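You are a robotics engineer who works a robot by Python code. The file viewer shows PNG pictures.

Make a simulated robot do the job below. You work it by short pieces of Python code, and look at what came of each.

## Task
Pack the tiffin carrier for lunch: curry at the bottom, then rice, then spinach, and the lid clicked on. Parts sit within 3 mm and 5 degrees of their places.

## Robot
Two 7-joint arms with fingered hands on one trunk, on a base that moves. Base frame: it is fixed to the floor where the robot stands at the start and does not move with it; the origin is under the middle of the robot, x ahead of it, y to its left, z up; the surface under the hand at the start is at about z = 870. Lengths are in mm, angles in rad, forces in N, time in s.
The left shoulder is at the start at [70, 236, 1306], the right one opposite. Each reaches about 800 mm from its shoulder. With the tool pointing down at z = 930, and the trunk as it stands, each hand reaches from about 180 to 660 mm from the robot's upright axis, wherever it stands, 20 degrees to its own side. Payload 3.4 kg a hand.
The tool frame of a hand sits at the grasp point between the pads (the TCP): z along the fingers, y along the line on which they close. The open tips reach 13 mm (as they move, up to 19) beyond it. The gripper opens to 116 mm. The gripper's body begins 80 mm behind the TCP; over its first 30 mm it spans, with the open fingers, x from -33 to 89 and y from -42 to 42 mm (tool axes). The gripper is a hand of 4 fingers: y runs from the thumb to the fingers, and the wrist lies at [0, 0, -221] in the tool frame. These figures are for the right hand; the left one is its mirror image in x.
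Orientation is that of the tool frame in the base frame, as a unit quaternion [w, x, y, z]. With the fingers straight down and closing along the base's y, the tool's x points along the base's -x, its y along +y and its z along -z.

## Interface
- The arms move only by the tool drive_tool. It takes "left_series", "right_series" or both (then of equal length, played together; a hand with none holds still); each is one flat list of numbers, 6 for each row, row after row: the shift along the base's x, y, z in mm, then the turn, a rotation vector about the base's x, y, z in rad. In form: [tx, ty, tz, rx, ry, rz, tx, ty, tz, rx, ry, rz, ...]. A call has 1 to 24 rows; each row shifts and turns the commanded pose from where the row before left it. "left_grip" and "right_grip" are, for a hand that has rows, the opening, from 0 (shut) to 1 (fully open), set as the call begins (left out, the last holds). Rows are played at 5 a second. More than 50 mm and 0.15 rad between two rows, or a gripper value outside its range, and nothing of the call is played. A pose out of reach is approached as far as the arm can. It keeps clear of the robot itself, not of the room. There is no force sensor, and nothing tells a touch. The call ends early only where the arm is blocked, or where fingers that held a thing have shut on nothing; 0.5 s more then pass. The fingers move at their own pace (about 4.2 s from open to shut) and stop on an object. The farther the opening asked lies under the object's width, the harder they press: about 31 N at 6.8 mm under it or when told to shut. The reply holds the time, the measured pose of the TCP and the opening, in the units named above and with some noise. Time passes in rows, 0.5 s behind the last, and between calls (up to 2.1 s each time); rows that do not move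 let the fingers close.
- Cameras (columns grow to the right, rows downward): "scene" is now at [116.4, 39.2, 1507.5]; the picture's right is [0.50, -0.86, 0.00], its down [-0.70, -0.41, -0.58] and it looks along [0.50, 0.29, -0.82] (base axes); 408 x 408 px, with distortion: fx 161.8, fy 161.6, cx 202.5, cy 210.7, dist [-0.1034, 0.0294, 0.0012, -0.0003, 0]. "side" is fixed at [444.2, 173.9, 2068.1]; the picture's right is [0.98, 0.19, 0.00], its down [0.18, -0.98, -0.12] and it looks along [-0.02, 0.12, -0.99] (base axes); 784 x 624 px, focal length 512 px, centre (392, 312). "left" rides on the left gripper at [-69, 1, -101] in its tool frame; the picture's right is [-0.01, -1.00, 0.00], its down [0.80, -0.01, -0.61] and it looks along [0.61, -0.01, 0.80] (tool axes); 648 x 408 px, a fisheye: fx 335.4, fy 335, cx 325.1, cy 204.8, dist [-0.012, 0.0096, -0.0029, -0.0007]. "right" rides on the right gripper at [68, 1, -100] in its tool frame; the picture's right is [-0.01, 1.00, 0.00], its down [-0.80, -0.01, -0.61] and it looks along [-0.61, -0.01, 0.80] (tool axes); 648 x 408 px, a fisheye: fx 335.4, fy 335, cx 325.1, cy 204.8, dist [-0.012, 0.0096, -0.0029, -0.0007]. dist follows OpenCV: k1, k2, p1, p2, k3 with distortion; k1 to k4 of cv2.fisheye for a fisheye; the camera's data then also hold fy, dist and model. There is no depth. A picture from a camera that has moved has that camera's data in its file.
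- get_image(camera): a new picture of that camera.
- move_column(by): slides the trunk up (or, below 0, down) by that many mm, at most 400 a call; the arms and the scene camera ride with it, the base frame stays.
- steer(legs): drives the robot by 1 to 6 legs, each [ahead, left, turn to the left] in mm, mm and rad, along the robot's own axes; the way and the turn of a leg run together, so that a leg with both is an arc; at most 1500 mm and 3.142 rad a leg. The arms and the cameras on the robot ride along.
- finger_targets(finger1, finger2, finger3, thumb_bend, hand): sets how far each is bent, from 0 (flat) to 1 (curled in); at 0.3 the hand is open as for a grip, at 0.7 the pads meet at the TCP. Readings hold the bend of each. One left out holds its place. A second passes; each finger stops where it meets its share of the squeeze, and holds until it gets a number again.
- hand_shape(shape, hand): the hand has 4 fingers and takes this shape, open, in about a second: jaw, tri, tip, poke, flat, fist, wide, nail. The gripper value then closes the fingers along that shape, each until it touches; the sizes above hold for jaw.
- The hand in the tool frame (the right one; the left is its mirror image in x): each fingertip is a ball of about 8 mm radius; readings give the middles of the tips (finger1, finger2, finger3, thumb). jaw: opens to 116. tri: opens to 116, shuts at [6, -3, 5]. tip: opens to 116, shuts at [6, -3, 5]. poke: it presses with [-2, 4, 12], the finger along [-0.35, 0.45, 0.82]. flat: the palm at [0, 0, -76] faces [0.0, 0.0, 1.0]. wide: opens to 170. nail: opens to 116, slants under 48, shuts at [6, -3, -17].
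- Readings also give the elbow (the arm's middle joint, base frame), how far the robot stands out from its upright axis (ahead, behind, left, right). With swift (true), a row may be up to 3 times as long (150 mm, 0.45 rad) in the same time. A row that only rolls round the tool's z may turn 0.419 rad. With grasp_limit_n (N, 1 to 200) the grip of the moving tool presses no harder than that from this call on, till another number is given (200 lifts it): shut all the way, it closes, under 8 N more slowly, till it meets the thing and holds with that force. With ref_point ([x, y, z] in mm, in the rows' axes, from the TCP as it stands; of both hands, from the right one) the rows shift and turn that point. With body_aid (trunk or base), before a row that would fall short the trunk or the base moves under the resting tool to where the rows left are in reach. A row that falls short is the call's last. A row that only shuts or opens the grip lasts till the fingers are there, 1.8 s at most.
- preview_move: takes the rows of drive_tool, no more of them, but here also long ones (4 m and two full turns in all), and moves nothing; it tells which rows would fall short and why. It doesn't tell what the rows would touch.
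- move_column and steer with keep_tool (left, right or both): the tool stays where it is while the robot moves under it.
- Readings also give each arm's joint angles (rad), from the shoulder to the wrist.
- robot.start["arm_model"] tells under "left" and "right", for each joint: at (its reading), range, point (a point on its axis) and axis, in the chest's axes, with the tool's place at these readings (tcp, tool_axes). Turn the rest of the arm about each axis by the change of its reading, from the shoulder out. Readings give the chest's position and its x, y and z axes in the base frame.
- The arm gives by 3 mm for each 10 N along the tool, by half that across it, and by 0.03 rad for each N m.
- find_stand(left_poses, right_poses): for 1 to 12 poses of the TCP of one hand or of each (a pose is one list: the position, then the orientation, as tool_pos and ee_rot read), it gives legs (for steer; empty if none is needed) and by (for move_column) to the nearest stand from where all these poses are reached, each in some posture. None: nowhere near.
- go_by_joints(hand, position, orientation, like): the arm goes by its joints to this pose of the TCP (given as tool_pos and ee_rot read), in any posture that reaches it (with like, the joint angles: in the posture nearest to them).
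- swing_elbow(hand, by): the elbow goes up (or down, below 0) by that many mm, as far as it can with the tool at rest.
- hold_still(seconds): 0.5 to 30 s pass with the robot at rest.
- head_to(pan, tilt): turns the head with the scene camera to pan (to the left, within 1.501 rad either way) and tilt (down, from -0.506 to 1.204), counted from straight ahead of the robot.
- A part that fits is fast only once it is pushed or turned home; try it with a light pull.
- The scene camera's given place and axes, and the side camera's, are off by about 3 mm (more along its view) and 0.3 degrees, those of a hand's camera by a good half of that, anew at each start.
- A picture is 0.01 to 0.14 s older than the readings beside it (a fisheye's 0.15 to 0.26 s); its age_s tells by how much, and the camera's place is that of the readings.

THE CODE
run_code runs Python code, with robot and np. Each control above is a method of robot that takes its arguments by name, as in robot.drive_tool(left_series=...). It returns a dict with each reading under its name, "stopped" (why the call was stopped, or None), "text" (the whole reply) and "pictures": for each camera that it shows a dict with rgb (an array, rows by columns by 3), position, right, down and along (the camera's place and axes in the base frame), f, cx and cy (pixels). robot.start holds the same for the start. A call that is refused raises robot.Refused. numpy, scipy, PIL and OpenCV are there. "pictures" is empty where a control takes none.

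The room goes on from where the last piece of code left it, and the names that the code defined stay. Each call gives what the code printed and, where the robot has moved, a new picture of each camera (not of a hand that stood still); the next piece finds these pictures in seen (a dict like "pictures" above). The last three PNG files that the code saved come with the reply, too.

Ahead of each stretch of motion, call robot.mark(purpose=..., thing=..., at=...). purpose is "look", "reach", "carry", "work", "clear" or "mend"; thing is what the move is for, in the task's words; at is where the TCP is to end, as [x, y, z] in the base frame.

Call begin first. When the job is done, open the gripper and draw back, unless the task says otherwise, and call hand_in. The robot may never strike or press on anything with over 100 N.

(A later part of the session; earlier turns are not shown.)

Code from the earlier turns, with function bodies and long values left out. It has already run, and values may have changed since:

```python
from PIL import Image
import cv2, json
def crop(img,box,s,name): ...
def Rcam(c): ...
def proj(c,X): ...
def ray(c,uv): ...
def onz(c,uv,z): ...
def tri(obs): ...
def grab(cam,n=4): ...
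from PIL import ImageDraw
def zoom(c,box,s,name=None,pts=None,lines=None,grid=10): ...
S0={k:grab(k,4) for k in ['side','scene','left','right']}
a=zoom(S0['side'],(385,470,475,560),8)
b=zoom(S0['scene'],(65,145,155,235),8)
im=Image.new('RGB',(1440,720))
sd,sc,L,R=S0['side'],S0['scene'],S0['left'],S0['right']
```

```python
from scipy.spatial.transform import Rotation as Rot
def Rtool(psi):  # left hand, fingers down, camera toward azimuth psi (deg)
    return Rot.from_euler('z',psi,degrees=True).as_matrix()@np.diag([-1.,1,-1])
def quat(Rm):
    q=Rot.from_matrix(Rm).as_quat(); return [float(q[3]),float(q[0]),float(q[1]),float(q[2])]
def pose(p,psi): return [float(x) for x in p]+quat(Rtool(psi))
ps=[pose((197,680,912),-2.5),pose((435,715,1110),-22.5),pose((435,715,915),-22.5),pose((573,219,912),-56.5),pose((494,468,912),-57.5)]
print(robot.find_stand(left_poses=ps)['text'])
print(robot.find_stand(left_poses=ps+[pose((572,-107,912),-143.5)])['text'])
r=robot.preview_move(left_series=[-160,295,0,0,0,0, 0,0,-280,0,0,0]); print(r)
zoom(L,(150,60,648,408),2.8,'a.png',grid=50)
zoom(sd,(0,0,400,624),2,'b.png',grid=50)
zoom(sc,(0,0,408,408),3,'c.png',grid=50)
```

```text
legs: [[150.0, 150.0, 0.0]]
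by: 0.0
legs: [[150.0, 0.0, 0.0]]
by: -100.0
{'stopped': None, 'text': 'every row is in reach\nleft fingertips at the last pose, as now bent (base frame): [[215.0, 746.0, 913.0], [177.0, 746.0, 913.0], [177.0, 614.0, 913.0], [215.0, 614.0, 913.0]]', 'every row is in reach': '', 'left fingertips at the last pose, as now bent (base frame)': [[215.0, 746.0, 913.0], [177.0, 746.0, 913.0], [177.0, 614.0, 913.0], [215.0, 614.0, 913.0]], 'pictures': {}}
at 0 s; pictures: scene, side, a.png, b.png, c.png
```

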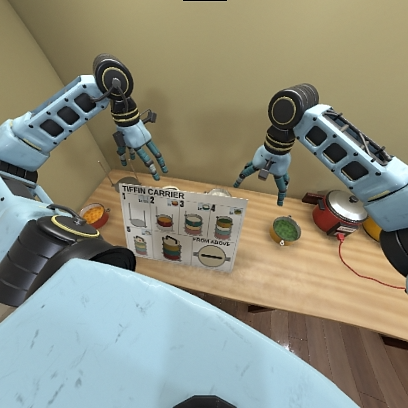

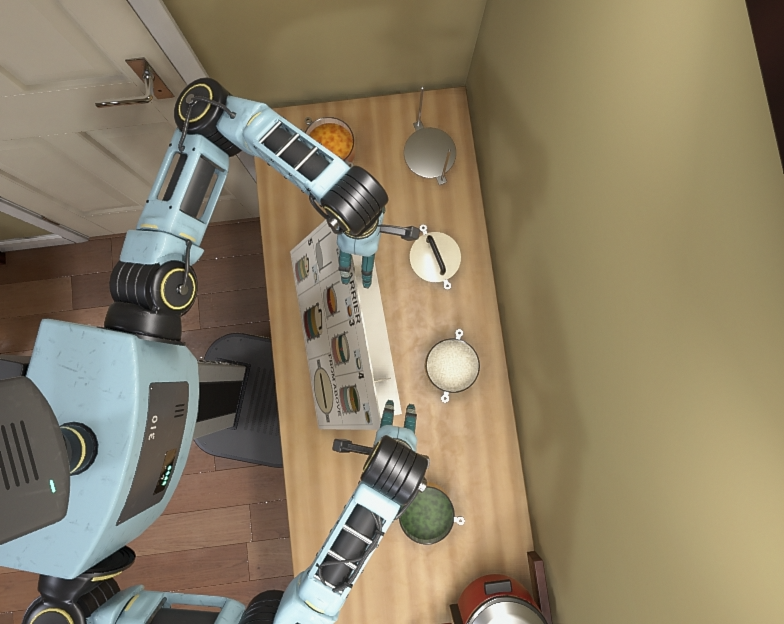

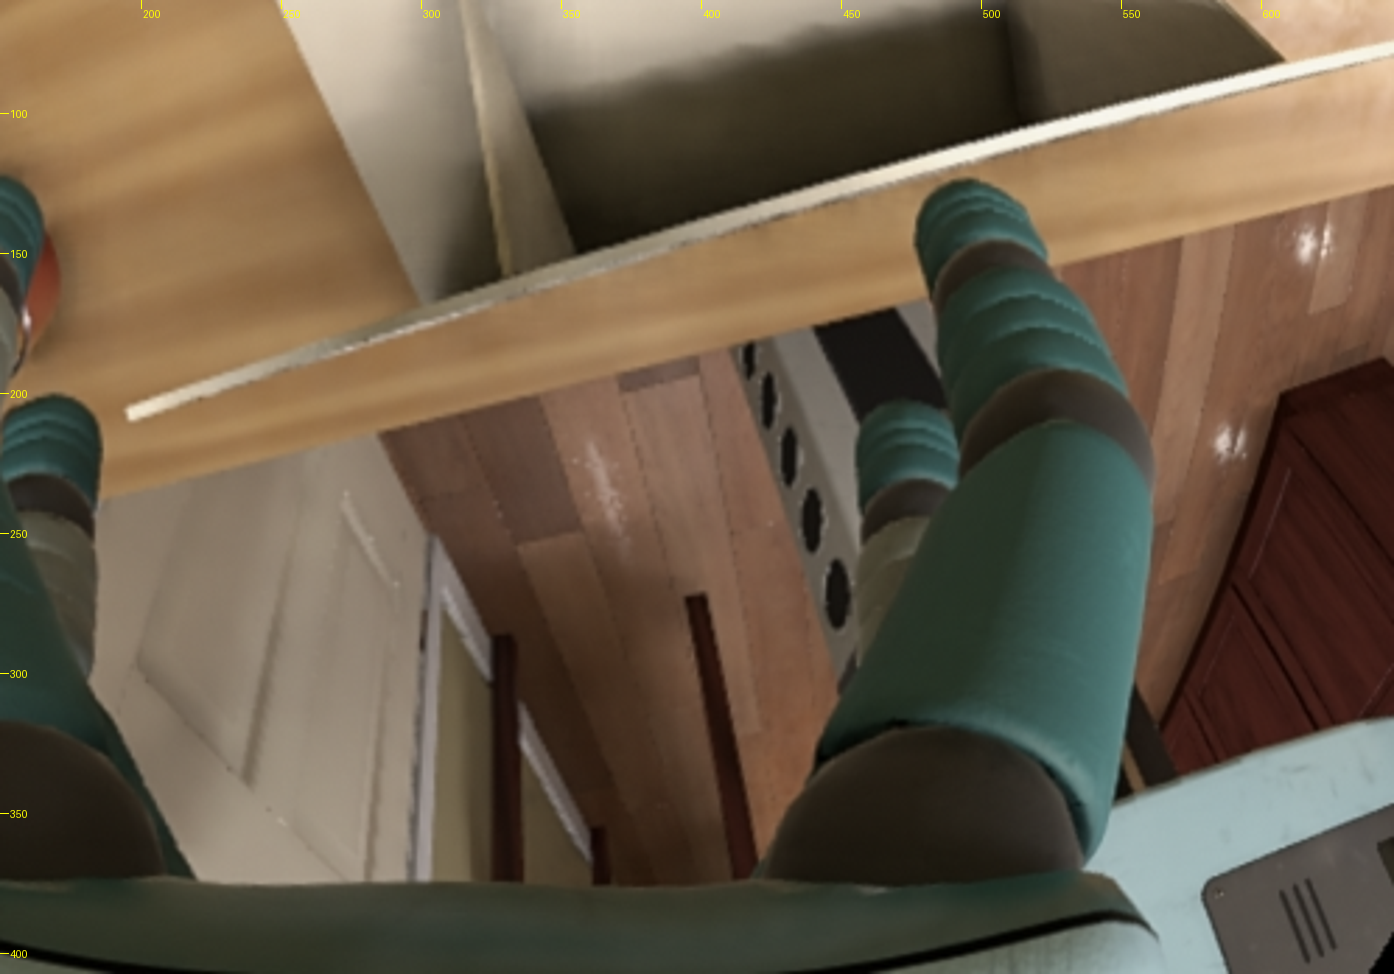

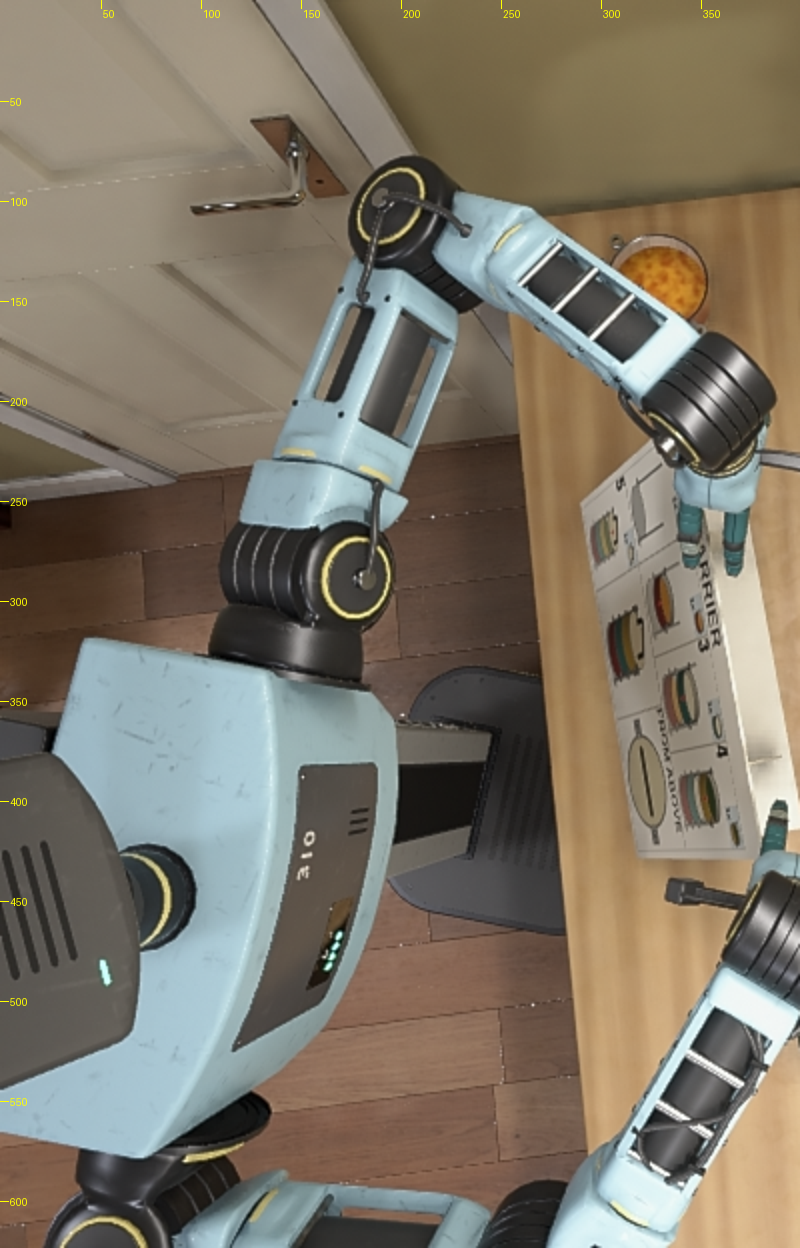

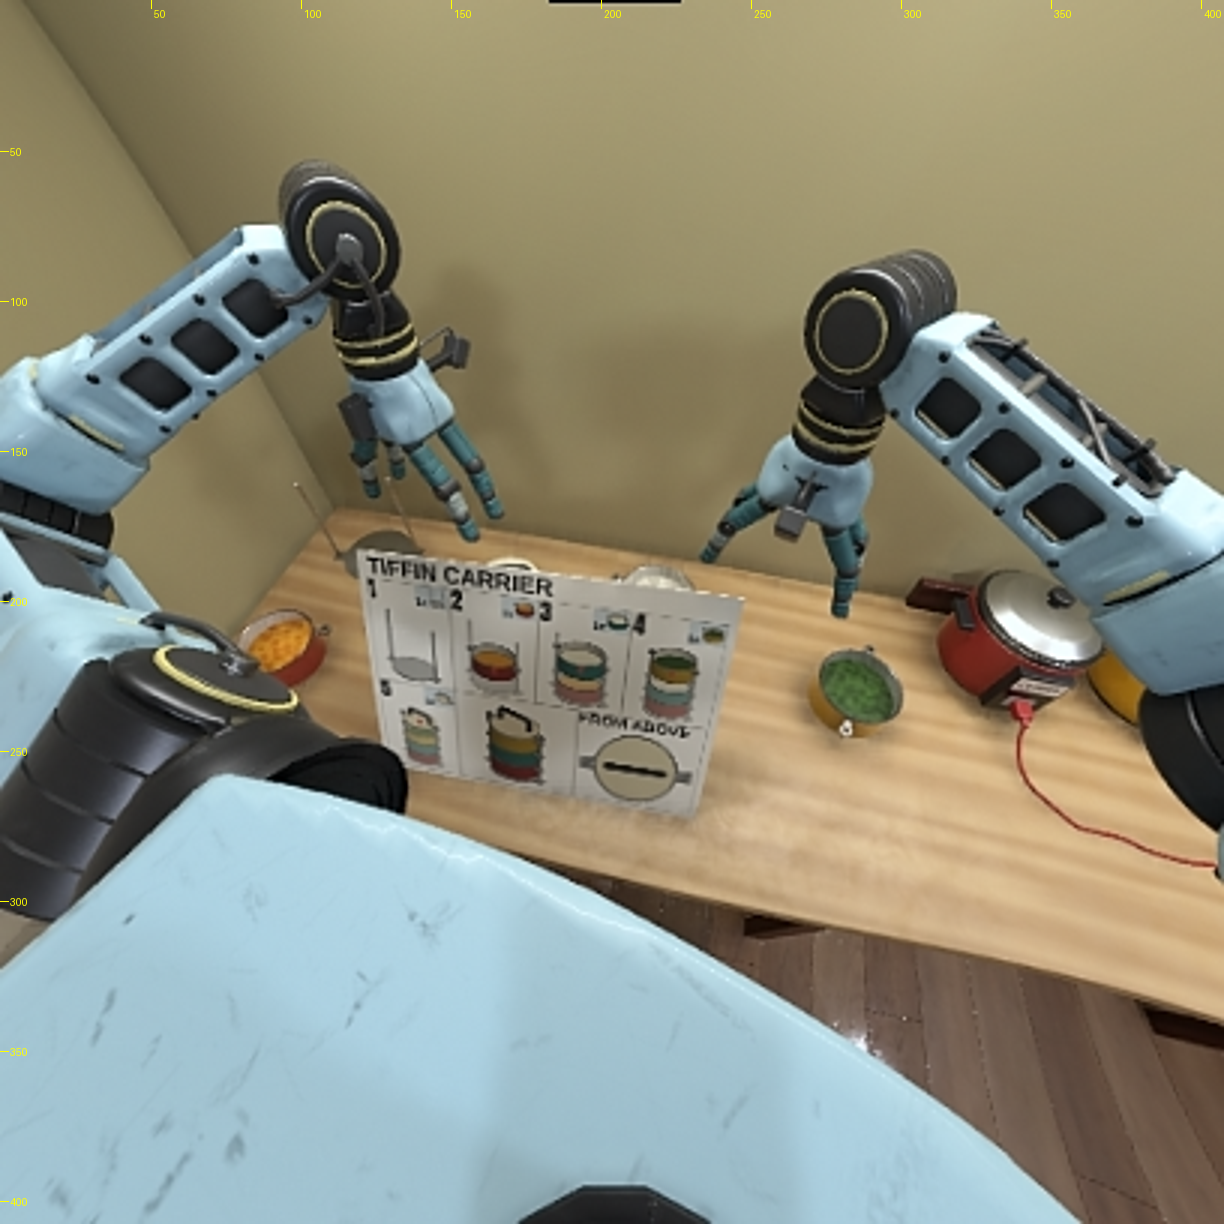

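```python
ang=np.arctan2(297.23+9.35,756.3+270.79); U=np.array([np.cos(ang),np.sin(ang)]);V=np.array([-np.sin(ang),np.cos(ang)])
def uv(p): p=np.atleast_2d(p); return np.c_[p[:,:2]@U,p[:,:2]@V,p[:,2:]]
print('legs',uv(onz(sc,[(248,305),(248,313),(383,336),(385,345)],0)),onz(sc,[(248,305),(248,313)],0))
def vline(obs):
    A=[];b=[]
    for c,p in obs:
        d=ray(c,p)[0][:2]; n=np.array([-d[1],d[0]]);n/=np.linalg.norm(n);A.append(n);b.append(n@c['position'][:2])
    return np.linalg.lstsq(np.array(A),np.array(b),rcond=None)[0]
print('strip left edge',vline([(sd,(220,381.5)),(L,(448,190))]),'right',vline([(sd,(220,415.5)),(L,(478,186))]))
for z in [150,200,250,300,350]: print(z,onz(sd,[(245,365),(235,428),(240,333),(270,467)],z).round(0).tolist())
print('chest front',[onz(sd,[(198,370),(190,440),(170,500)],z).round(0).tolist() for z in (1150,1250)])
print('door handle',uv(onz(sd,[(96,104),(150,97),(148,73)],1000)))
print('door base',uv(onz(sd,[(100,238),(255,218)],0)))
print('cooker',uv(onz(sd,[(497,577),(535,553)],950)))
AM=robot.start['arm_model']
def fk(side,q):
    m=AM[side]; pts=np.array(m['point']+[m['tcp']],float); ax=np.array(m['axis'],float); ax/=np.linalg.norm(ax,axis=1,keepdims=True)
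    Rt=np.array(m['tool_axes']).T
    for i in range(7):
        Ri=Rot.from_rotvec(ax[i]*(q[i]-m['at'][i])).as_matrix()
        pts[i+1:]=(pts[i+1:]-pts[i])@Ri.T+pts[i]; ax[i+1:]=ax[i+1:]@Ri.T; Rt=Ri@Rt
    return pts,Rt
q=np.array(AM['left']['at'])
for e in [0.035,0.2,0.3,0.5,0.7,0.9,1.2]:
    q[3]=e; p,_=fk('left',q); print(e,np.linalg.norm(p[5]-p[1]))
```

```text
legs [[  315.63  -338.62     0.  ]
 [  256.13  -344.84     0.  ]
 [  331.54 -1395.69    -0.  ]
 [  277.66 -1383.04    -0.  ]] [[ 399.3  -234.19    0.  ]
 [ 344.06 -257.17    0.  ]]
strip left edge [-49.2   60.25] right [-64.74 -52.4 ]
150 [[-101.0, 107.0, 150.0], [-86.0, -124.0, 150.0], [-146.0, 220.0, 150.0], [70.0, -237.0, 150.0]]
200 [[-87.0, 109.0, 200.0], [-73.0, -117.0, 200.0], [-131.0, 219.0, 200.0], [80.0, -226.0, 200.0]]
250 [[-73.0, 111.0, 250.0], [-59.0, -109.0, 250.0], [-115.0, 218.0, 250.0], [89.0, -215.0, 250.0]]
300 [[-58.0, 112.0, 300.0], [-45.0, -101.0, 300.0], [-100.0, 217.0, 300.0], [99.0, -204.0, 300.0]]
350 [[-44.0, 114.0, 350.0], [-31.0, -93.0, 350.0], [-84.0, 216.0, 350.0], [109.0, -194.0, 350.0]]
chest front [[[103.0, 118.0, 1150.0], [117.0, -4.0, 1150.0], [107.0, -109.0, 1150.0]], [[140.0, 124.0, 1250.0], [153.0, 16.0, 1250.0], [144.0, -78.0, 1250.0]]]
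door handle [[-115.19  698.52 1000.  ]
 [   4.45  702.7  1000.  ]
 [   2.61  760.07 1000.  ]]
door base [[-670.93  723.52    0.  ]
 [ -25.71  742.76    0.  ]]
cooker [[ 648.88 -396.27  950.  ]
 [ 733.6  -357.45  950.  ]]
0.035 577.9298720491755
0.2 579.8624408237316
0.3 579.118812531093
0.5 573.3061632523154
0.7 561.7811695630751
0.9 544.6599939715711
1.2 508.8783450829029
at 0 s; pictures: none, as the robot has not moved
```

```python
def Rq(q): return Rot.from_quat([q[1],q[2],q[3],q[0]]).as_matrix()
def rectify(c,O,ex,ey,xr,yr,s,name=None,grid=10):
    xs=np.arange(xr[0],xr[1],1/s); ys=np.arange(yr[0],yr[1],1/s); X,Y=np.meshgrid(xs,ys)
    Pw=np.array(O,float)+X.reshape(-1,1)*np.array(ex,float)+Y.reshape(-1,1)*np.array(ey,float)
    m=proj(c,Pw).astype(np.float32).reshape(len(ys),len(xs),2)
    im=Image.fromarray(cv2.remap(c['rgb'],m[...,0],m[...,1],cv2.INTER_CUBIC)); d=ImageDraw.Draw(im)
    if grid:
      gx=range(int(np.ceil(xr[0]/grid))*grid,int(xr[1]),grid); gy=range(int(np.ceil(yr[0]/grid))*grid,int(yr[1]),grid)
      for x in gx: d.text(((x-xr[0])*s-5,0),str(x),fill=(255,255,0))
      for y in gy: d.text((0,(y-yr[0])*s-5),str(y),fill=(255,255,0))
      for x in gx:
        for y in gy:
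            a,b=(x-xr[0])*s,(y-yr[0])*s; d.ellipse([a-1,b-1,a+1,b+1],fill=(0,255,255))
    if name: im.save(name)
    return im
st=robot.start; Rt=Rq(st['left_ee_rot']); T=np.array(st['left_tool_pos'])
rectify(L,T+Rt@[-19,0,0],Rt[:,1],Rt[:,2],(-100,100),(-100,30),6,'a.png')
def circ(cx,cy,z,r,n=90):
    t=np.linspace(0,2*np.pi,n); return np.c_[cx+r*np.cos(t),cy+r*np.sin(t),np.full(n,z)]
from scipy.optimize import least_squares
def fitcirc(P):
    A=np.c_[2*P[:,0],2*P[:,1],np.ones(len(P))]; s=np.linalg.lstsq(A,P[:,0]**2+P[:,1]**2,rcond=None)[0]
    r=np.sqrt(s[2]+s[0]**2+s[1]**2); return np.array([s[0],s[1],r,np.std(np.hypot(P[:,0]-s[0],P[:,1]-s[1])-r)])
def z2p(pts,box,s): return np.array(pts,float)/s+np.array(box[:2])-.5
rim=z2p([(137,365),(200,275),(340,226),(480,264),(590,355),(652,520),(600,680),(420,748),(260,705)],(130,60),6)
bot=z2p([(420,158),(550,190),(650,280),(702,410),(680,530)],(130,60),6)
for z in (915,920,925,930): print(z,fitcirc(onz(R,rim,z)))
print('bot',fitcirc(onz(R,bot,870)))
rim=z2p([(155,520),(190,400),(280,315),(400,282),(520,313),(585,385),(480,680),(340,716),(210,665)],(380,40),5)
bot=z2p([(120,420),(160,320),(240,248),(340,220),(440,242)],(380,40),5)
for z in (915,920,925,930): print(z,fitcirc(onz(R,rim,z)))
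print('bot',fitcirc(onz(R,bot,870)))
rim=z2p([(123,360),(340,144),(560,365),(345,584),(185,208),(497,520)],(410,320),8)
print('side',fitcirc(onz(sd,rim,922)))
```

```text
915 [ 578.31 -112.24   61.66    0.66]
920 [ 575.85 -109.88   60.8     0.65]
925 [ 573.38 -107.52   59.93    0.64]
930 [ 570.92 -105.15   59.07    0.63]
bot [ 578.46 -112.07   62.3     0.18]
915 [578.29 218.81  61.51   0.5 ]
920 [575.83 216.54  60.65   0.5 ]
925 [573.37 214.27  59.79   0.49]
930 [570.91 212.    58.93   0.48]
bot [576.66 218.64  60.71   0.06]
side [571.91 220.33  60.9    0.06]
at 0 s; pictures: a.png
```

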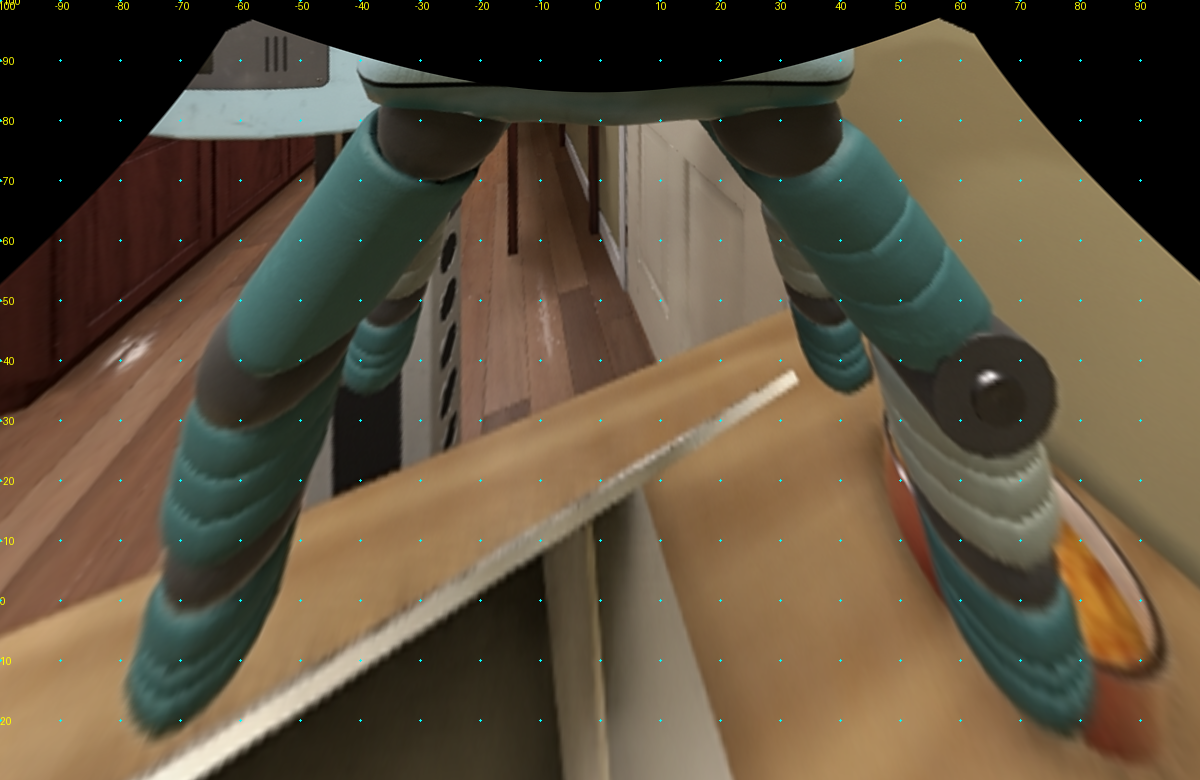

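```python
C1=np.array([299.9,467.9,1141]);C2=np.array([441.1,76.5,1143])
def segd(a,b,c,d):
    t=np.linspace(0,1,40)[:,None]; A=a+(b-a)*t;B=c+(d-c)*t
    return np.min(np.linalg.norm(A[:,None]-B[None],axis=2))
def ik(side,p,Rm,chest,ez,q0):
    rg=np.array(AM[side]['range'])
    def f(q):
        pts,Rt=fk(side,q); pts=pts+chest
        return np.r_[pts[7]-p,200*Rot.from_matrix(Rt@Rm.T).as_rotvec(),0.05*(pts[3][2]-ez),0.01*(q-q0)]
    s=least_squares(f,np.clip(q0,rg[:,0]+.01,rg[:,1]-.01),bounds=(rg[:,0],rg[:,1])); pts,_=fk(side,s.x)
    return s.x,pts+chest,np.linalg.norm(s.fun[:6])
keys=[('view',(440,565,1190),-10),('curry',(197,680,915),-2.5),('ftop',(435,715,1110),-22.5),('fbot',(435,715,920),-22.5),('lid',(494,468,912),-57.5),('rice',(573,219,915),-56.5),('riceup',(560,300,1100),-50),('spinup',(572,0,1050),-120),('spin',(574,-108,915),-143.5)]
for ch in [(180,25,1306),(180,25,1346)]:
  for ez in (1300,1240):
    q0=np.array(AM['left']['at']); print(ch,ez)
    for n,p,psi in keys:
        q0,pts,e=ik('left',np.array(p,float),Rtool(psi),np.array(ch,float),ez,q0)
        print('  ',n,q0,pts[3].round(0),'err %.1f'%e,'card %.0f %.0f'%(segd(pts[1],pts[3],C1,C2),segd(pts[3],pts[5],C1,C2)))
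print(onz(L,[(607,200),(645,188),(565,320),(398,272)],0))
print(robot.preview_move(right_series=[-60,-200,0,0,0,-.4,-130,-240,-50,0,0,-.4])['text'])
```

```text
(180, 25, 1306) 1300
   view [ 1.72  1.99 -1.34  1.93 -1.5   1.94 -1.8 ] [ 160.  520. 1300.] err 0.0 card 199 209
   curry [ 1.52  2.4  -2.12  1.53 -1.5   1.   -2.52] [  61.  462. 1300.] err 0.0 card 204 209
   ftop [ 1.7   1.86 -1.57  1.3  -1.64  1.68 -2.53] [ 195.  529. 1300.] err 0.0 card 185 198
   fbot [ 1.07  1.66 -1.77  1.11 -1.18  0.99 -2.63] [ 248.  534. 1300.] err 0.0 card 169 163
   lid [ 1.2   1.66 -1.8   1.97 -1.79  1.01 -2.2 ] [ 247.  534. 1300.] err 0.0 card 169 108
   rice [ 1.62  0.83 -2.19  1.96 -1.78  1.02 -1.38] [ 449.  445. 1300.] err 0.0 card 162 166
   riceup [ 1.44  1.31 -1.39  2.19 -1.56  1.64 -1.56] [ 345.  515. 1300.] err 0.0 card 161 172
   spinup [ 1.55  0.25 -1.66  1.74 -1.6   1.48 -2.18] [ 519.  299. 1300.] err 0.0 card 162 179
   spin [ 1.62 -0.38 -2.27  1.12 -1.16  0.96 -2.72] [ 493.  136. 1300.] err 0.0 card 160 130
(180, 25, 1306) 1240
   view [ 1.91  1.98 -1.46  1.93 -1.55  2.01 -1.8 ] [ 167.  521. 1282.] err 0.2 card 186 194
   curry [ 1.83  2.54 -2.05  1.53 -1.78  1.24 -2.54] [  47.  436. 1240.] err 0.0 card 204 202
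   ftop [ 2.53  1.93 -2.04  1.3  -2.    1.92 -2.59] [ 216.  524. 1240.] err 0.0 card 136 141
   fbot [ 2.16  1.78 -2.57  1.12 -1.49  1.15 -2.59] [ 226.  530. 1264.] err 0.3 card 149 143
   lid [ 2.05  1.75 -2.57  1.97 -1.87  1.13 -2.24] [ 229.  531. 1271.] err 0.1 card 153 90
   rice [ 1.22  0.93 -1.73  1.96 -1.94  1.26 -1.45] [ 420.  462. 1240.] err 0.0 card 125 146
   riceup [ 0.81  1.18 -0.68  2.19 -1.7   1.85 -1.57] [ 350.  505. 1240.] err 0.0 card 113 117
   spinup [ 1.3   0.24 -1.42  1.74 -1.81  1.7  -2.21] [ 511.  297. 1240.] err 0.0 card 130 163
   spin [ 1.34 -0.24 -1.9   1.12 -1.65  1.23 -2.67] [ 498.  168. 1240.] err 0.0 card 119 103
(180, 25, 1346) 1300
   view [ 2.04  2.04 -1.67  1.97 -1.64  1.95 -1.82] [ 160.  516. 1300.] err 0.0 card 208 208
   curry [ 1.73  2.4  -2.23  1.43 -1.62  1.01 -2.53] [  64.  459. 1300.] err 0.0 card 238 208
   ftop [ 2.17  1.91 -1.96  1.3  -1.81  1.7  -2.55] [ 198.  525. 1300.] err 0.0 card 192 196
   fbot [-0.54  1.44 -0.07  1.   -1.31  1.   -2.65] [ 252.  530. 1300.] err 0.0 card 174 161
   lid [-0.67  1.43  0.04  1.88 -1.91  1.02 -2.22] [ 246.  530. 1300.] err 0.0 card 176 107
   rice [ 1.4   0.83 -2.06  1.87 -1.89  1.03 -1.4 ] [ 446.  443. 1300.] err 0.0 card 179 165
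   riceup [ 0.97  1.27 -1.01  2.19 -1.72  1.66 -1.58] [ 342.  512. 1300.] err 0.0 card 168 170
   spinup [ 1.4   0.25 -1.63  1.71 -1.74  1.49 -2.19] [ 515.  298. 1300.] err 0.0 card 181 178
   spin [ 1.45 -0.39 -2.26  1.   -1.28  0.97 -2.74] [ 487.  134. 1300.] err 0.0 card 168 128
(180, 25, 1346) 1240
   view [ 2.17  2.05 -1.75  1.97 -1.68  2.01 -1.82] [ 167.  515. 1286.] err 0.2 card 196 195
   curry [ 2.02  2.56 -2.12  1.43 -1.92  1.25 -2.59] [  59.  429. 1240.] err 0.0 card 234 197
   ftop [ 2.8   2.06 -2.19  1.3  -2.2   1.93 -2.66] [ 227.  512. 1240.] err 0.0 card 130 130
   fbot [ 2.94  2.22 -2.57  1.   -2.27  1.47 -2.76] [ 240.  486. 1191.] err 0.1 card 80 73
   lid [ 2.6   2.57 -2.57  1.95 -2.28  1.58 -2.8 ] [ 153.  421. 1145.] err 48.5 card 153 9
   rice [ 0.98  0.89 -1.55  1.87 -2.07  1.27 -1.51] [ 409.  454. 1240.] err 0.0 card 131 137
   riceup [ 0.54  1.09 -0.51  2.19 -1.87  1.87 -1.63] [ 340.  495. 1240.] err 0.0 card 110 110
   spinup [ 1.15  0.23 -1.37  1.71 -1.97  1.71 -2.25] [ 498.  294. 1240.] err 0.0 card 140 159
   spin [ 1.17 -0.25 -1.82  1.   -1.83  1.25 -2.74] [ 482.  164. 1240.] err 0.0 card 118 95
[[ -516.83 -1440.26     0.  ]
 [ -406.38 -1833.76     0.  ]
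 [-1939.43 -1924.27     0.  ]
 [-1073.1    -62.83     0.  ]]
every row is in reach
right fingertips at the last pose, as now bent (base frame): [[314.0, -326.0, 1116.0], [341.0, -353.0, 1116.0], [246.0, -445.0, 1116.0], [220.0, -418.0, 1116.0]]
at 0 s; pictures: scene, side
```

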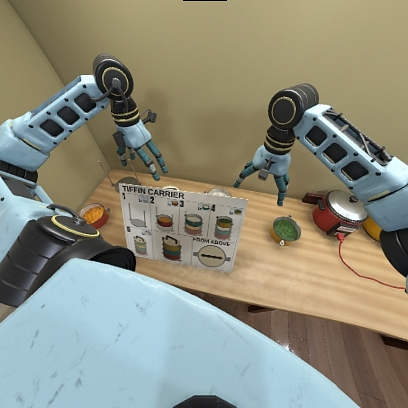

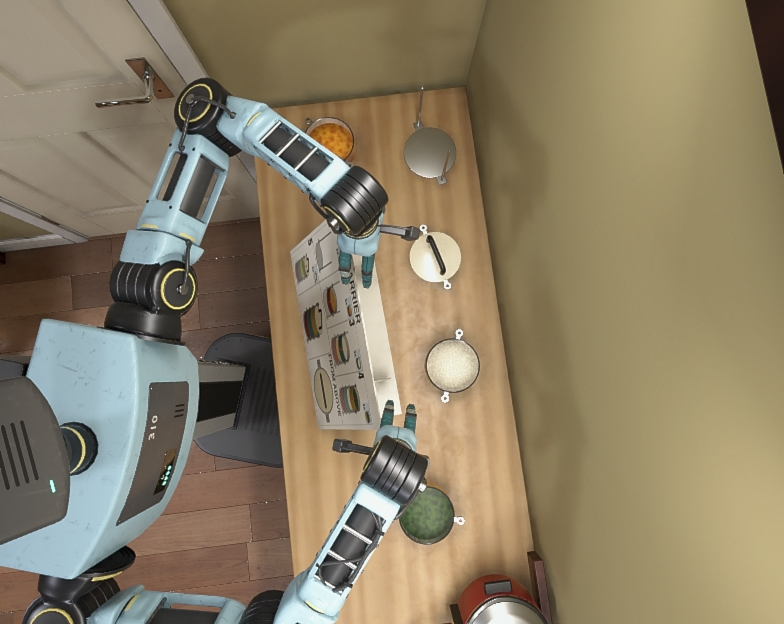

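```python
from scipy.interpolate import PchipInterpolator
last=robot.start
def psi_of(r):
    Rm=Rq(r['left_ee_rot']); return np.degrees(np.arctan2(-Rm[1,0],-Rm[0,0]))
def path(wps,step=30,n=None):
    W=np.array(wps,float); d=np.diff(W,axis=0); seg=np.sqrt((d[:,:3]**2).sum(1)+(d[:,3]*4)**2); s=np.r_[0,np.cumsum(seg)]
    f=PchipInterpolator(s,W,axis=0)
    if n is None: n=int(min(24,max(2,np.ceil(s[-1]/step)+2)))
    k=np.arange(n)+.5; w=np.minimum(1,np.minimum(k,n-k)/2.5); t=np.r_[0,np.cumsum(w)]/w.sum()
    D=np.diff(f(t*s[-1]),axis=0)
    return np.c_[D[:,:3],np.zeros((n,2)),np.radians(D[:,3])]
def show(r):
    global last; last=r
    Rm=Rq(r['left_ee_rot'])
    print('t',r['clock'],'stopped',r['stopped'],'L',r['left_tool_pos'],'psi %.2f'%psi_of(r),'zaxis',np.round(Rm[:,2]*1000,1),'w',r['left_width'],'elbow',r['left_elbow'],'q',r['left_joint angles'],'chest',r['chest position'])
cmd=np.array([356.9,385.5,1198.6,0.])
def go(wps,step=30,n=None,**kw):
    global cmd
    rows=path([cmd]+list(wps),step,n)
    r=robot.drive_tool(left_series=[float(x) for x in rows.ravel()],**kw)
    cmd=np.array(wps[-1],float); show(r); return r
rl=path([cmd,(290,555,1192,-5)],n=17); rr=path([(472,56,1171,0),(440,-130,1171,-20),(285,-385,1120,-45)],n=17)
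print(np.abs(rr).max(0))
print(robot.preview_move(left_series=rl.ravel().tolist(),right_series=rr.ravel().tolist())['text'])
robot.mark(purpose='reach',thing='curry tin',at=[197,680,912])
r=robot.drive_tool(left_series=rl.ravel().tolist(),right_series=rr.ravel().tolist()); cmd=np.array([290,555,1192,-5.]); print(r['text']); show(r)
```

```text
[23.   33.49  8.72  0.    0.    0.06]
every row is in reach
left fingertips at the last pose, as now bent (base frame): [[313.0, 618.0, 1186.0], [275.0, 622.0, 1186.0], [264.0, 490.0, 1186.0], [302.0, 487.0, 1186.0]]
right fingertips at the last pose, as now bent (base frame): [[317.0, -327.0, 1116.0], [344.0, -353.0, 1116.0], [250.0, -447.0, 1116.0], [223.0, -420.0, 1116.0]]
clock: 4.8
left_tool_pos: [288.8, 554.0, 1189.9]
left_ee_rot: [-0.001, 0.041, 0.999, 0.001]
left_width: 115.8
left_shape: jaw
left_bend: [0.3, 0.3, 0.3, 0.3]
left_fingertips: [[-19.7, 65.8, 4.5], [18.8, 65.8, 4.8], [18.9, -66.3, 5.0], [-18.8, -66.0, 4.8]]
left_joint angles: [0.813, 2.122, -0.812, 1.826, -1.197, 1.557, -1.806]
left_elbow: [-7.2, 479.2, 1406.1]
right_tool_pos: [284.2, -387.3, 1119.7]
right_ee_rot: [-0.001, 0.382, 0.924, 0.001]
right_width: 116.1
right_shape: jaw
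right_bend: [0.3, 0.3, 0.3, 0.3]
right_fingertips: [[19.2, 66.3, 4.9], [-19.2, 66.2, 5.8], [-18.5, -66.4, 4.8], [20.0, -65.9, 4.8]]
right_joint angles: [1.429, 1.934, -1.312, 2.402, 1.698, -1.616, -0.309]
right_elbow: [0.1, -502.1, 1321.9]
left joints allow a turn about the tool's z of: [1.222, -5.061]
right joints allow a turn about the tool's z of: [3.316, -2.618]
trunk travel left (down, up): [-813.0, 127.0]
robot x, y, heading: [3.6, -1.5, -0.002]
stands out: [385.0, 263.0, 632.0, 567.0]
chest position: [1.1, 0.8, 1306.8]
chest axes: [[1.0, 0.0, -0.0007], [0.0, 1.0, -0.0003], [0.0007, 0.0003, 1.0]]
head pan, tilt: [0.529, 0.951]
t 4.8 stopped None L [288.8, 554.0, 1189.9] psi -4.70 zaxis [   -1.9     2.1 -1000. ] w 115.8 elbow [-7.2, 479.2, 1406.1] q [0.813, 2.122, -0.812, 1.826, -1.197, 1.557, -1.806] chest [1.1, 0.8, 1306.8]
at 5 s; pictures: scene, right, left, side
```

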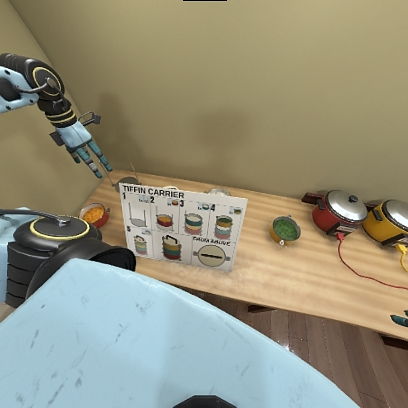

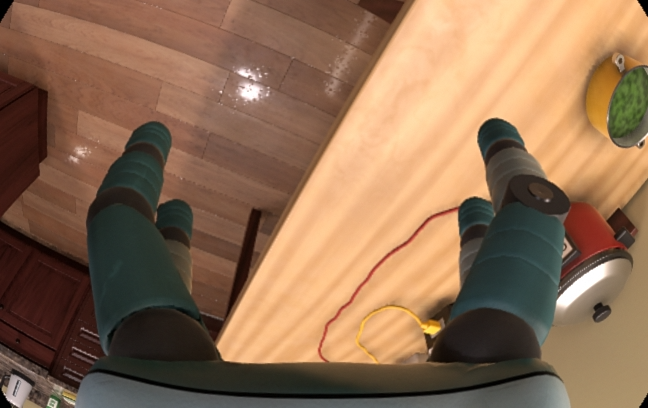

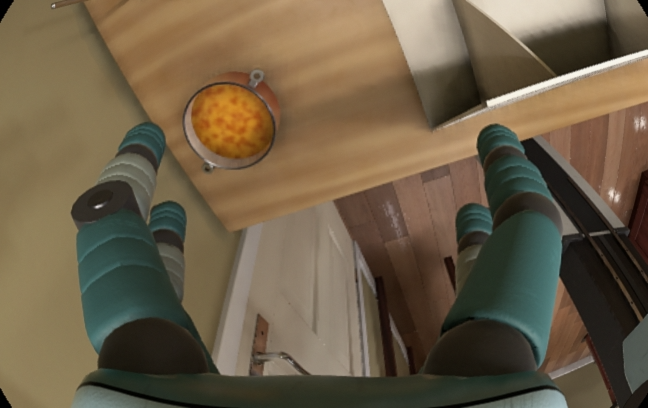

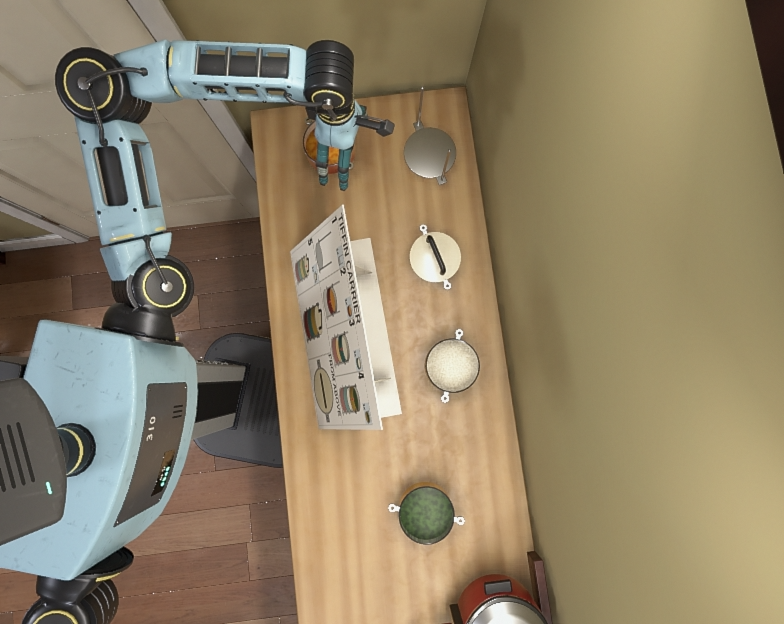

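```python
L1=grab('left',4); r1=last; sd1=grab('side',6)
zoom(L1,(170,55,300,185),7,'a.png')
im=zoom(L1,(480,100,648,408),3.5,'b.png',grid=50,lines=[proj(L1,[(x,y,z) for z in range(400,1300,20)]) for x,y in [(-52,105),(-52,-105),(0,105)]],pts=proj(L1,[(-52,105,870),(-52,-105,870),(0,105,870)]))
```

```text
at 5 s; pictures: a.png, b.png
```

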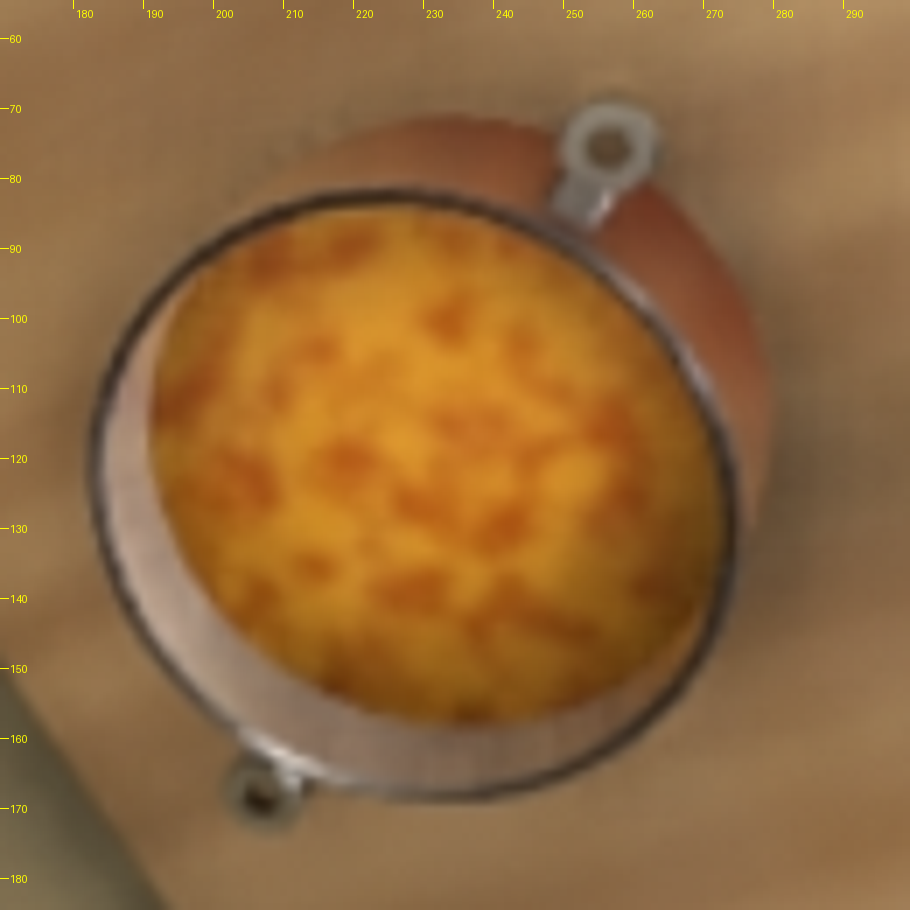

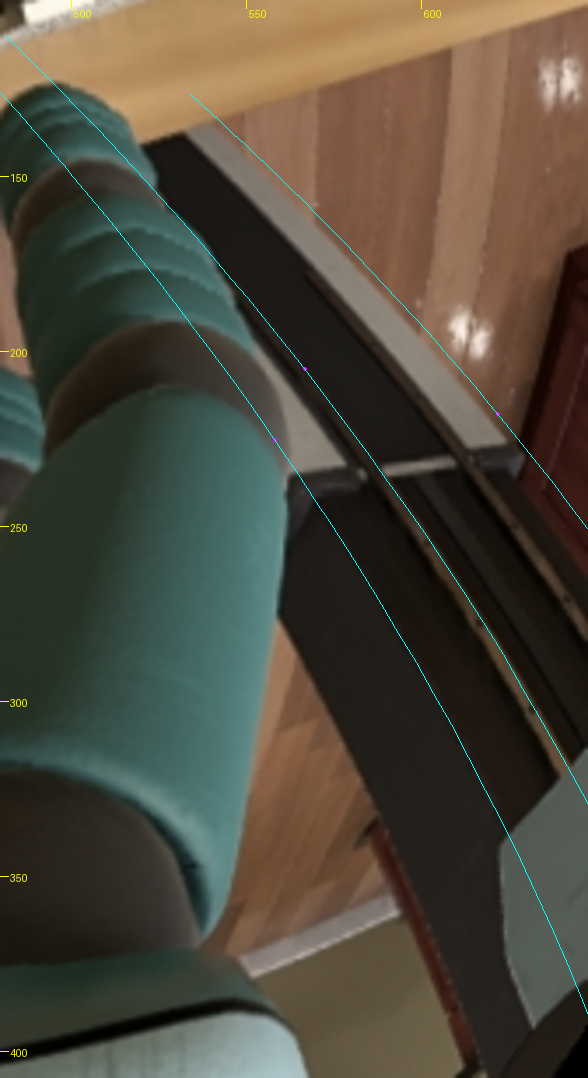

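```python
rim=z2p([(88,470),(140,305),(250,212),(385,186),(520,213),(640,295),(738,520),(700,680),(600,765),(450,803),(180,680),(115,585)],(170,55),7)
for z in (915,920,925): print(z,fitcirc(onz(L1,rim,z)))
print(fitcirc(onz(L1,z2p([(350,130),(450,115),(540,127),(700,235),(755,320),(772,410)],(170,55),7),870)))
e=z2p([(608,148),(262,793)],(170,55),7)
print(tri([(L1,e[0]),(sd,(349.6,164.3)),(sc,(107.5,209.3))]),tri([(L1,e[1]),(sd,(307.8,119.8))]))
E=onz(L1,e,916);print(E,np.linalg.norm(E[1]-E[0]),np.degrees(np.arctan2(*(E[1]-E[0])[[1,0]])))
r=robot.steer(legs=[[157,18,0]]); print(r['text']); show(r)
```

```text
915 [199.   682.66  61.56   0.59]
920 [201.1  680.87  60.74   0.59]
925 [203.19 679.08  59.93   0.58]
[198.73 683.59  62.5    0.24]
(array([259.6 , 634.51, 919.69]), [array([-0.4,  2.4]), array([1.6, 1.1]), array([-0.3,  0.1])]) (array([128.66, 739.11, 889.49]), [array([-0.8,  0.3]), array([-0. ,  0.6])])
[[261.51 634.43 916.  ]
 [144.05 725.13 916.  ]] 148.4016147010162 142.3228907337765
clock: 6.7
left_tool_pos: [448.4, 572.5, 1189.8]
left_ee_rot: [-0.002, 0.047, 0.999, 0.002]
left_width: 115.8
left_shape: jaw
left_bend: [0.3, 0.3, 0.3, 0.3]
left_fingertips: [[-19.7, 65.8, 4.5], [18.8, 65.8, 4.8], [18.9, -66.3, 5.0], [-18.8, -66.0, 4.8]]
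left_joint angles: [0.815, 2.122, -0.815, 1.826, -1.197, 1.553, -1.817]
left_elbow: [152.8, 500.3, 1406.8]
right_tool_pos: [444.0, -368.3, 1120.3]
right_ee_rot: [0.0, 0.384, 0.924, 0.0]
right_width: 116.1
right_shape: jaw
right_bend: [0.3, 0.3, 0.3, 0.3]
right_fingertips: [[19.2, 66.3, 4.9], [-19.2, 66.2, 5.8], [-18.5, -66.4, 4.8], [20.0, -65.9, 4.8]]
right_joint angles: [1.429, 1.932, -1.312, 2.402, 1.696, -1.614, -0.307]
right_elbow: [157.5, -483.0, 1324.3]
trunk travel left (down, up): [-813.0, 127.0]
robot x, y, heading: [157.1, 19.5, 0.0]
stands out: [387.0, 263.0, 632.0, 567.0]
chest position: [160.0, 18.8, 1306.2]
chest axes: [[1.0, -0.0019, -0.0023], [0.0019, 1.0, -0.0004], [0.0023, 0.0004, 1.0]]
head pan, tilt: [0.529, 0.951]
t 6.7 stopped None L [448.4, 572.5, 1189.8] psi -5.39 zaxis [   -3.8     4.2 -1000. ] w 115.8 elbow [152.8, 500.3, 1406.8] q [0.815, 2.122, -0.815, 1.826, -1.197, 1.553, -1.817] chest [160.0, 18.8, 1306.2]
at 7 s; pictures: scene, right, left, side
```

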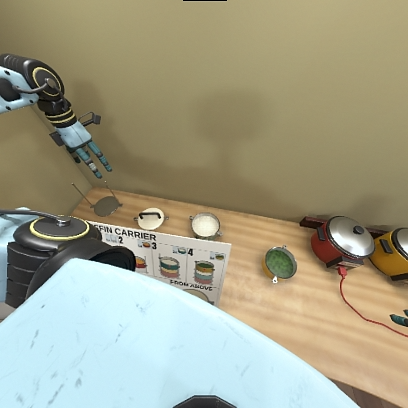

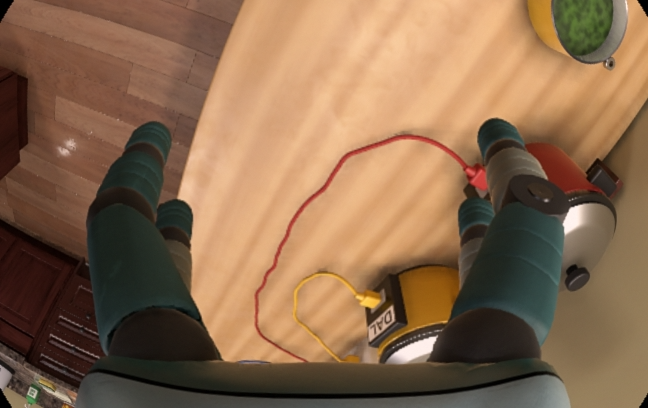

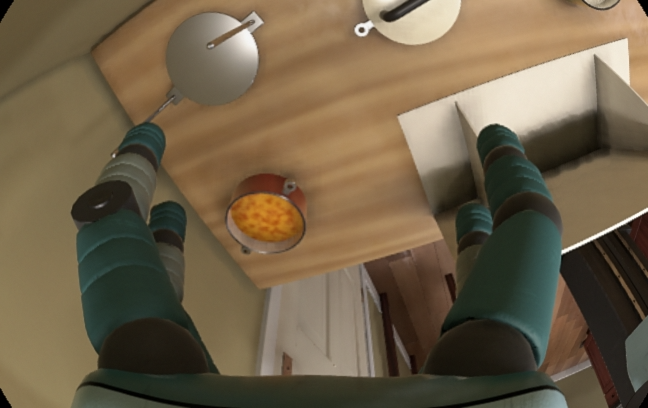

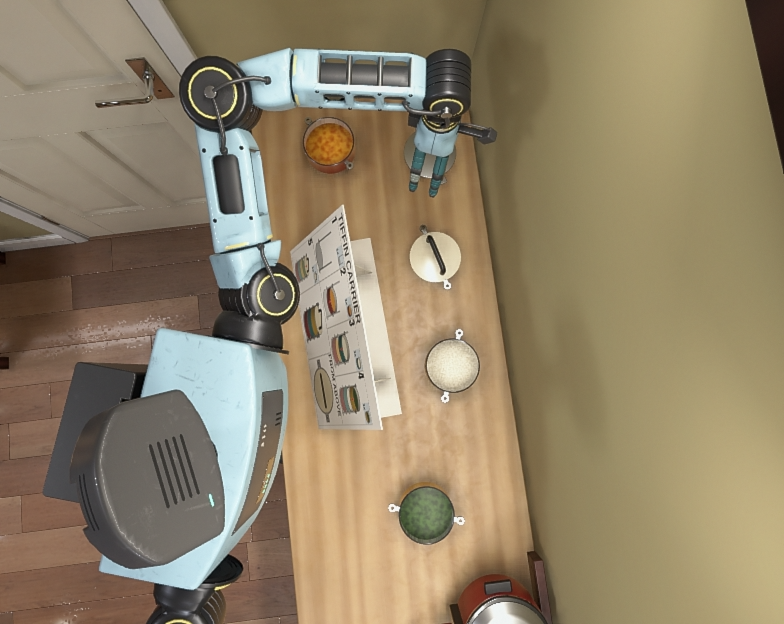

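```python
L2=grab('left',6); r2=last; sd2=grab('side',6); sc2=grab('scene',6)
for c,r in [(L,robot.start),(L1,r1),(L2,r2)]:
    Rt=Rq(r['left_ee_rot']); print(Rt.T@(c['position']-r['left_tool_pos']), (Rcam(c)@Rt*1000).round(0).ravel())
print(seen['left']['position'],L2['position'],L2['r'].keys())
zoom(L2,(195,2,275,62),14,'a.png',grid=5)
zoom(L2,(100,78,195,168),11,'b.png',grid=5)
zoom(L2,(215,165,320,262),9,'c.png')
```

```text
[ -68.4     0.1  -100.64] [   -8. -1000.     1.   795.    -7.  -606.   607.    -4.   795.]
[ -68.18   -0.5  -101.44] [  -10. -1000.    -0.   794.    -8.  -608.   608.    -6.   794.]
[ -67.82   -0.01 -101.29] [  -11. -1000.    -2.   796.    -7.  -606.   606.    -9.   796.]
[ 516.3  565.7 1290.8] [ 516.3  565.7 1290.8] dict_keys(['stopped', 'text', 'taken', 'pictures'])
at 7 s; pictures: a.png, b.png, c.png
```

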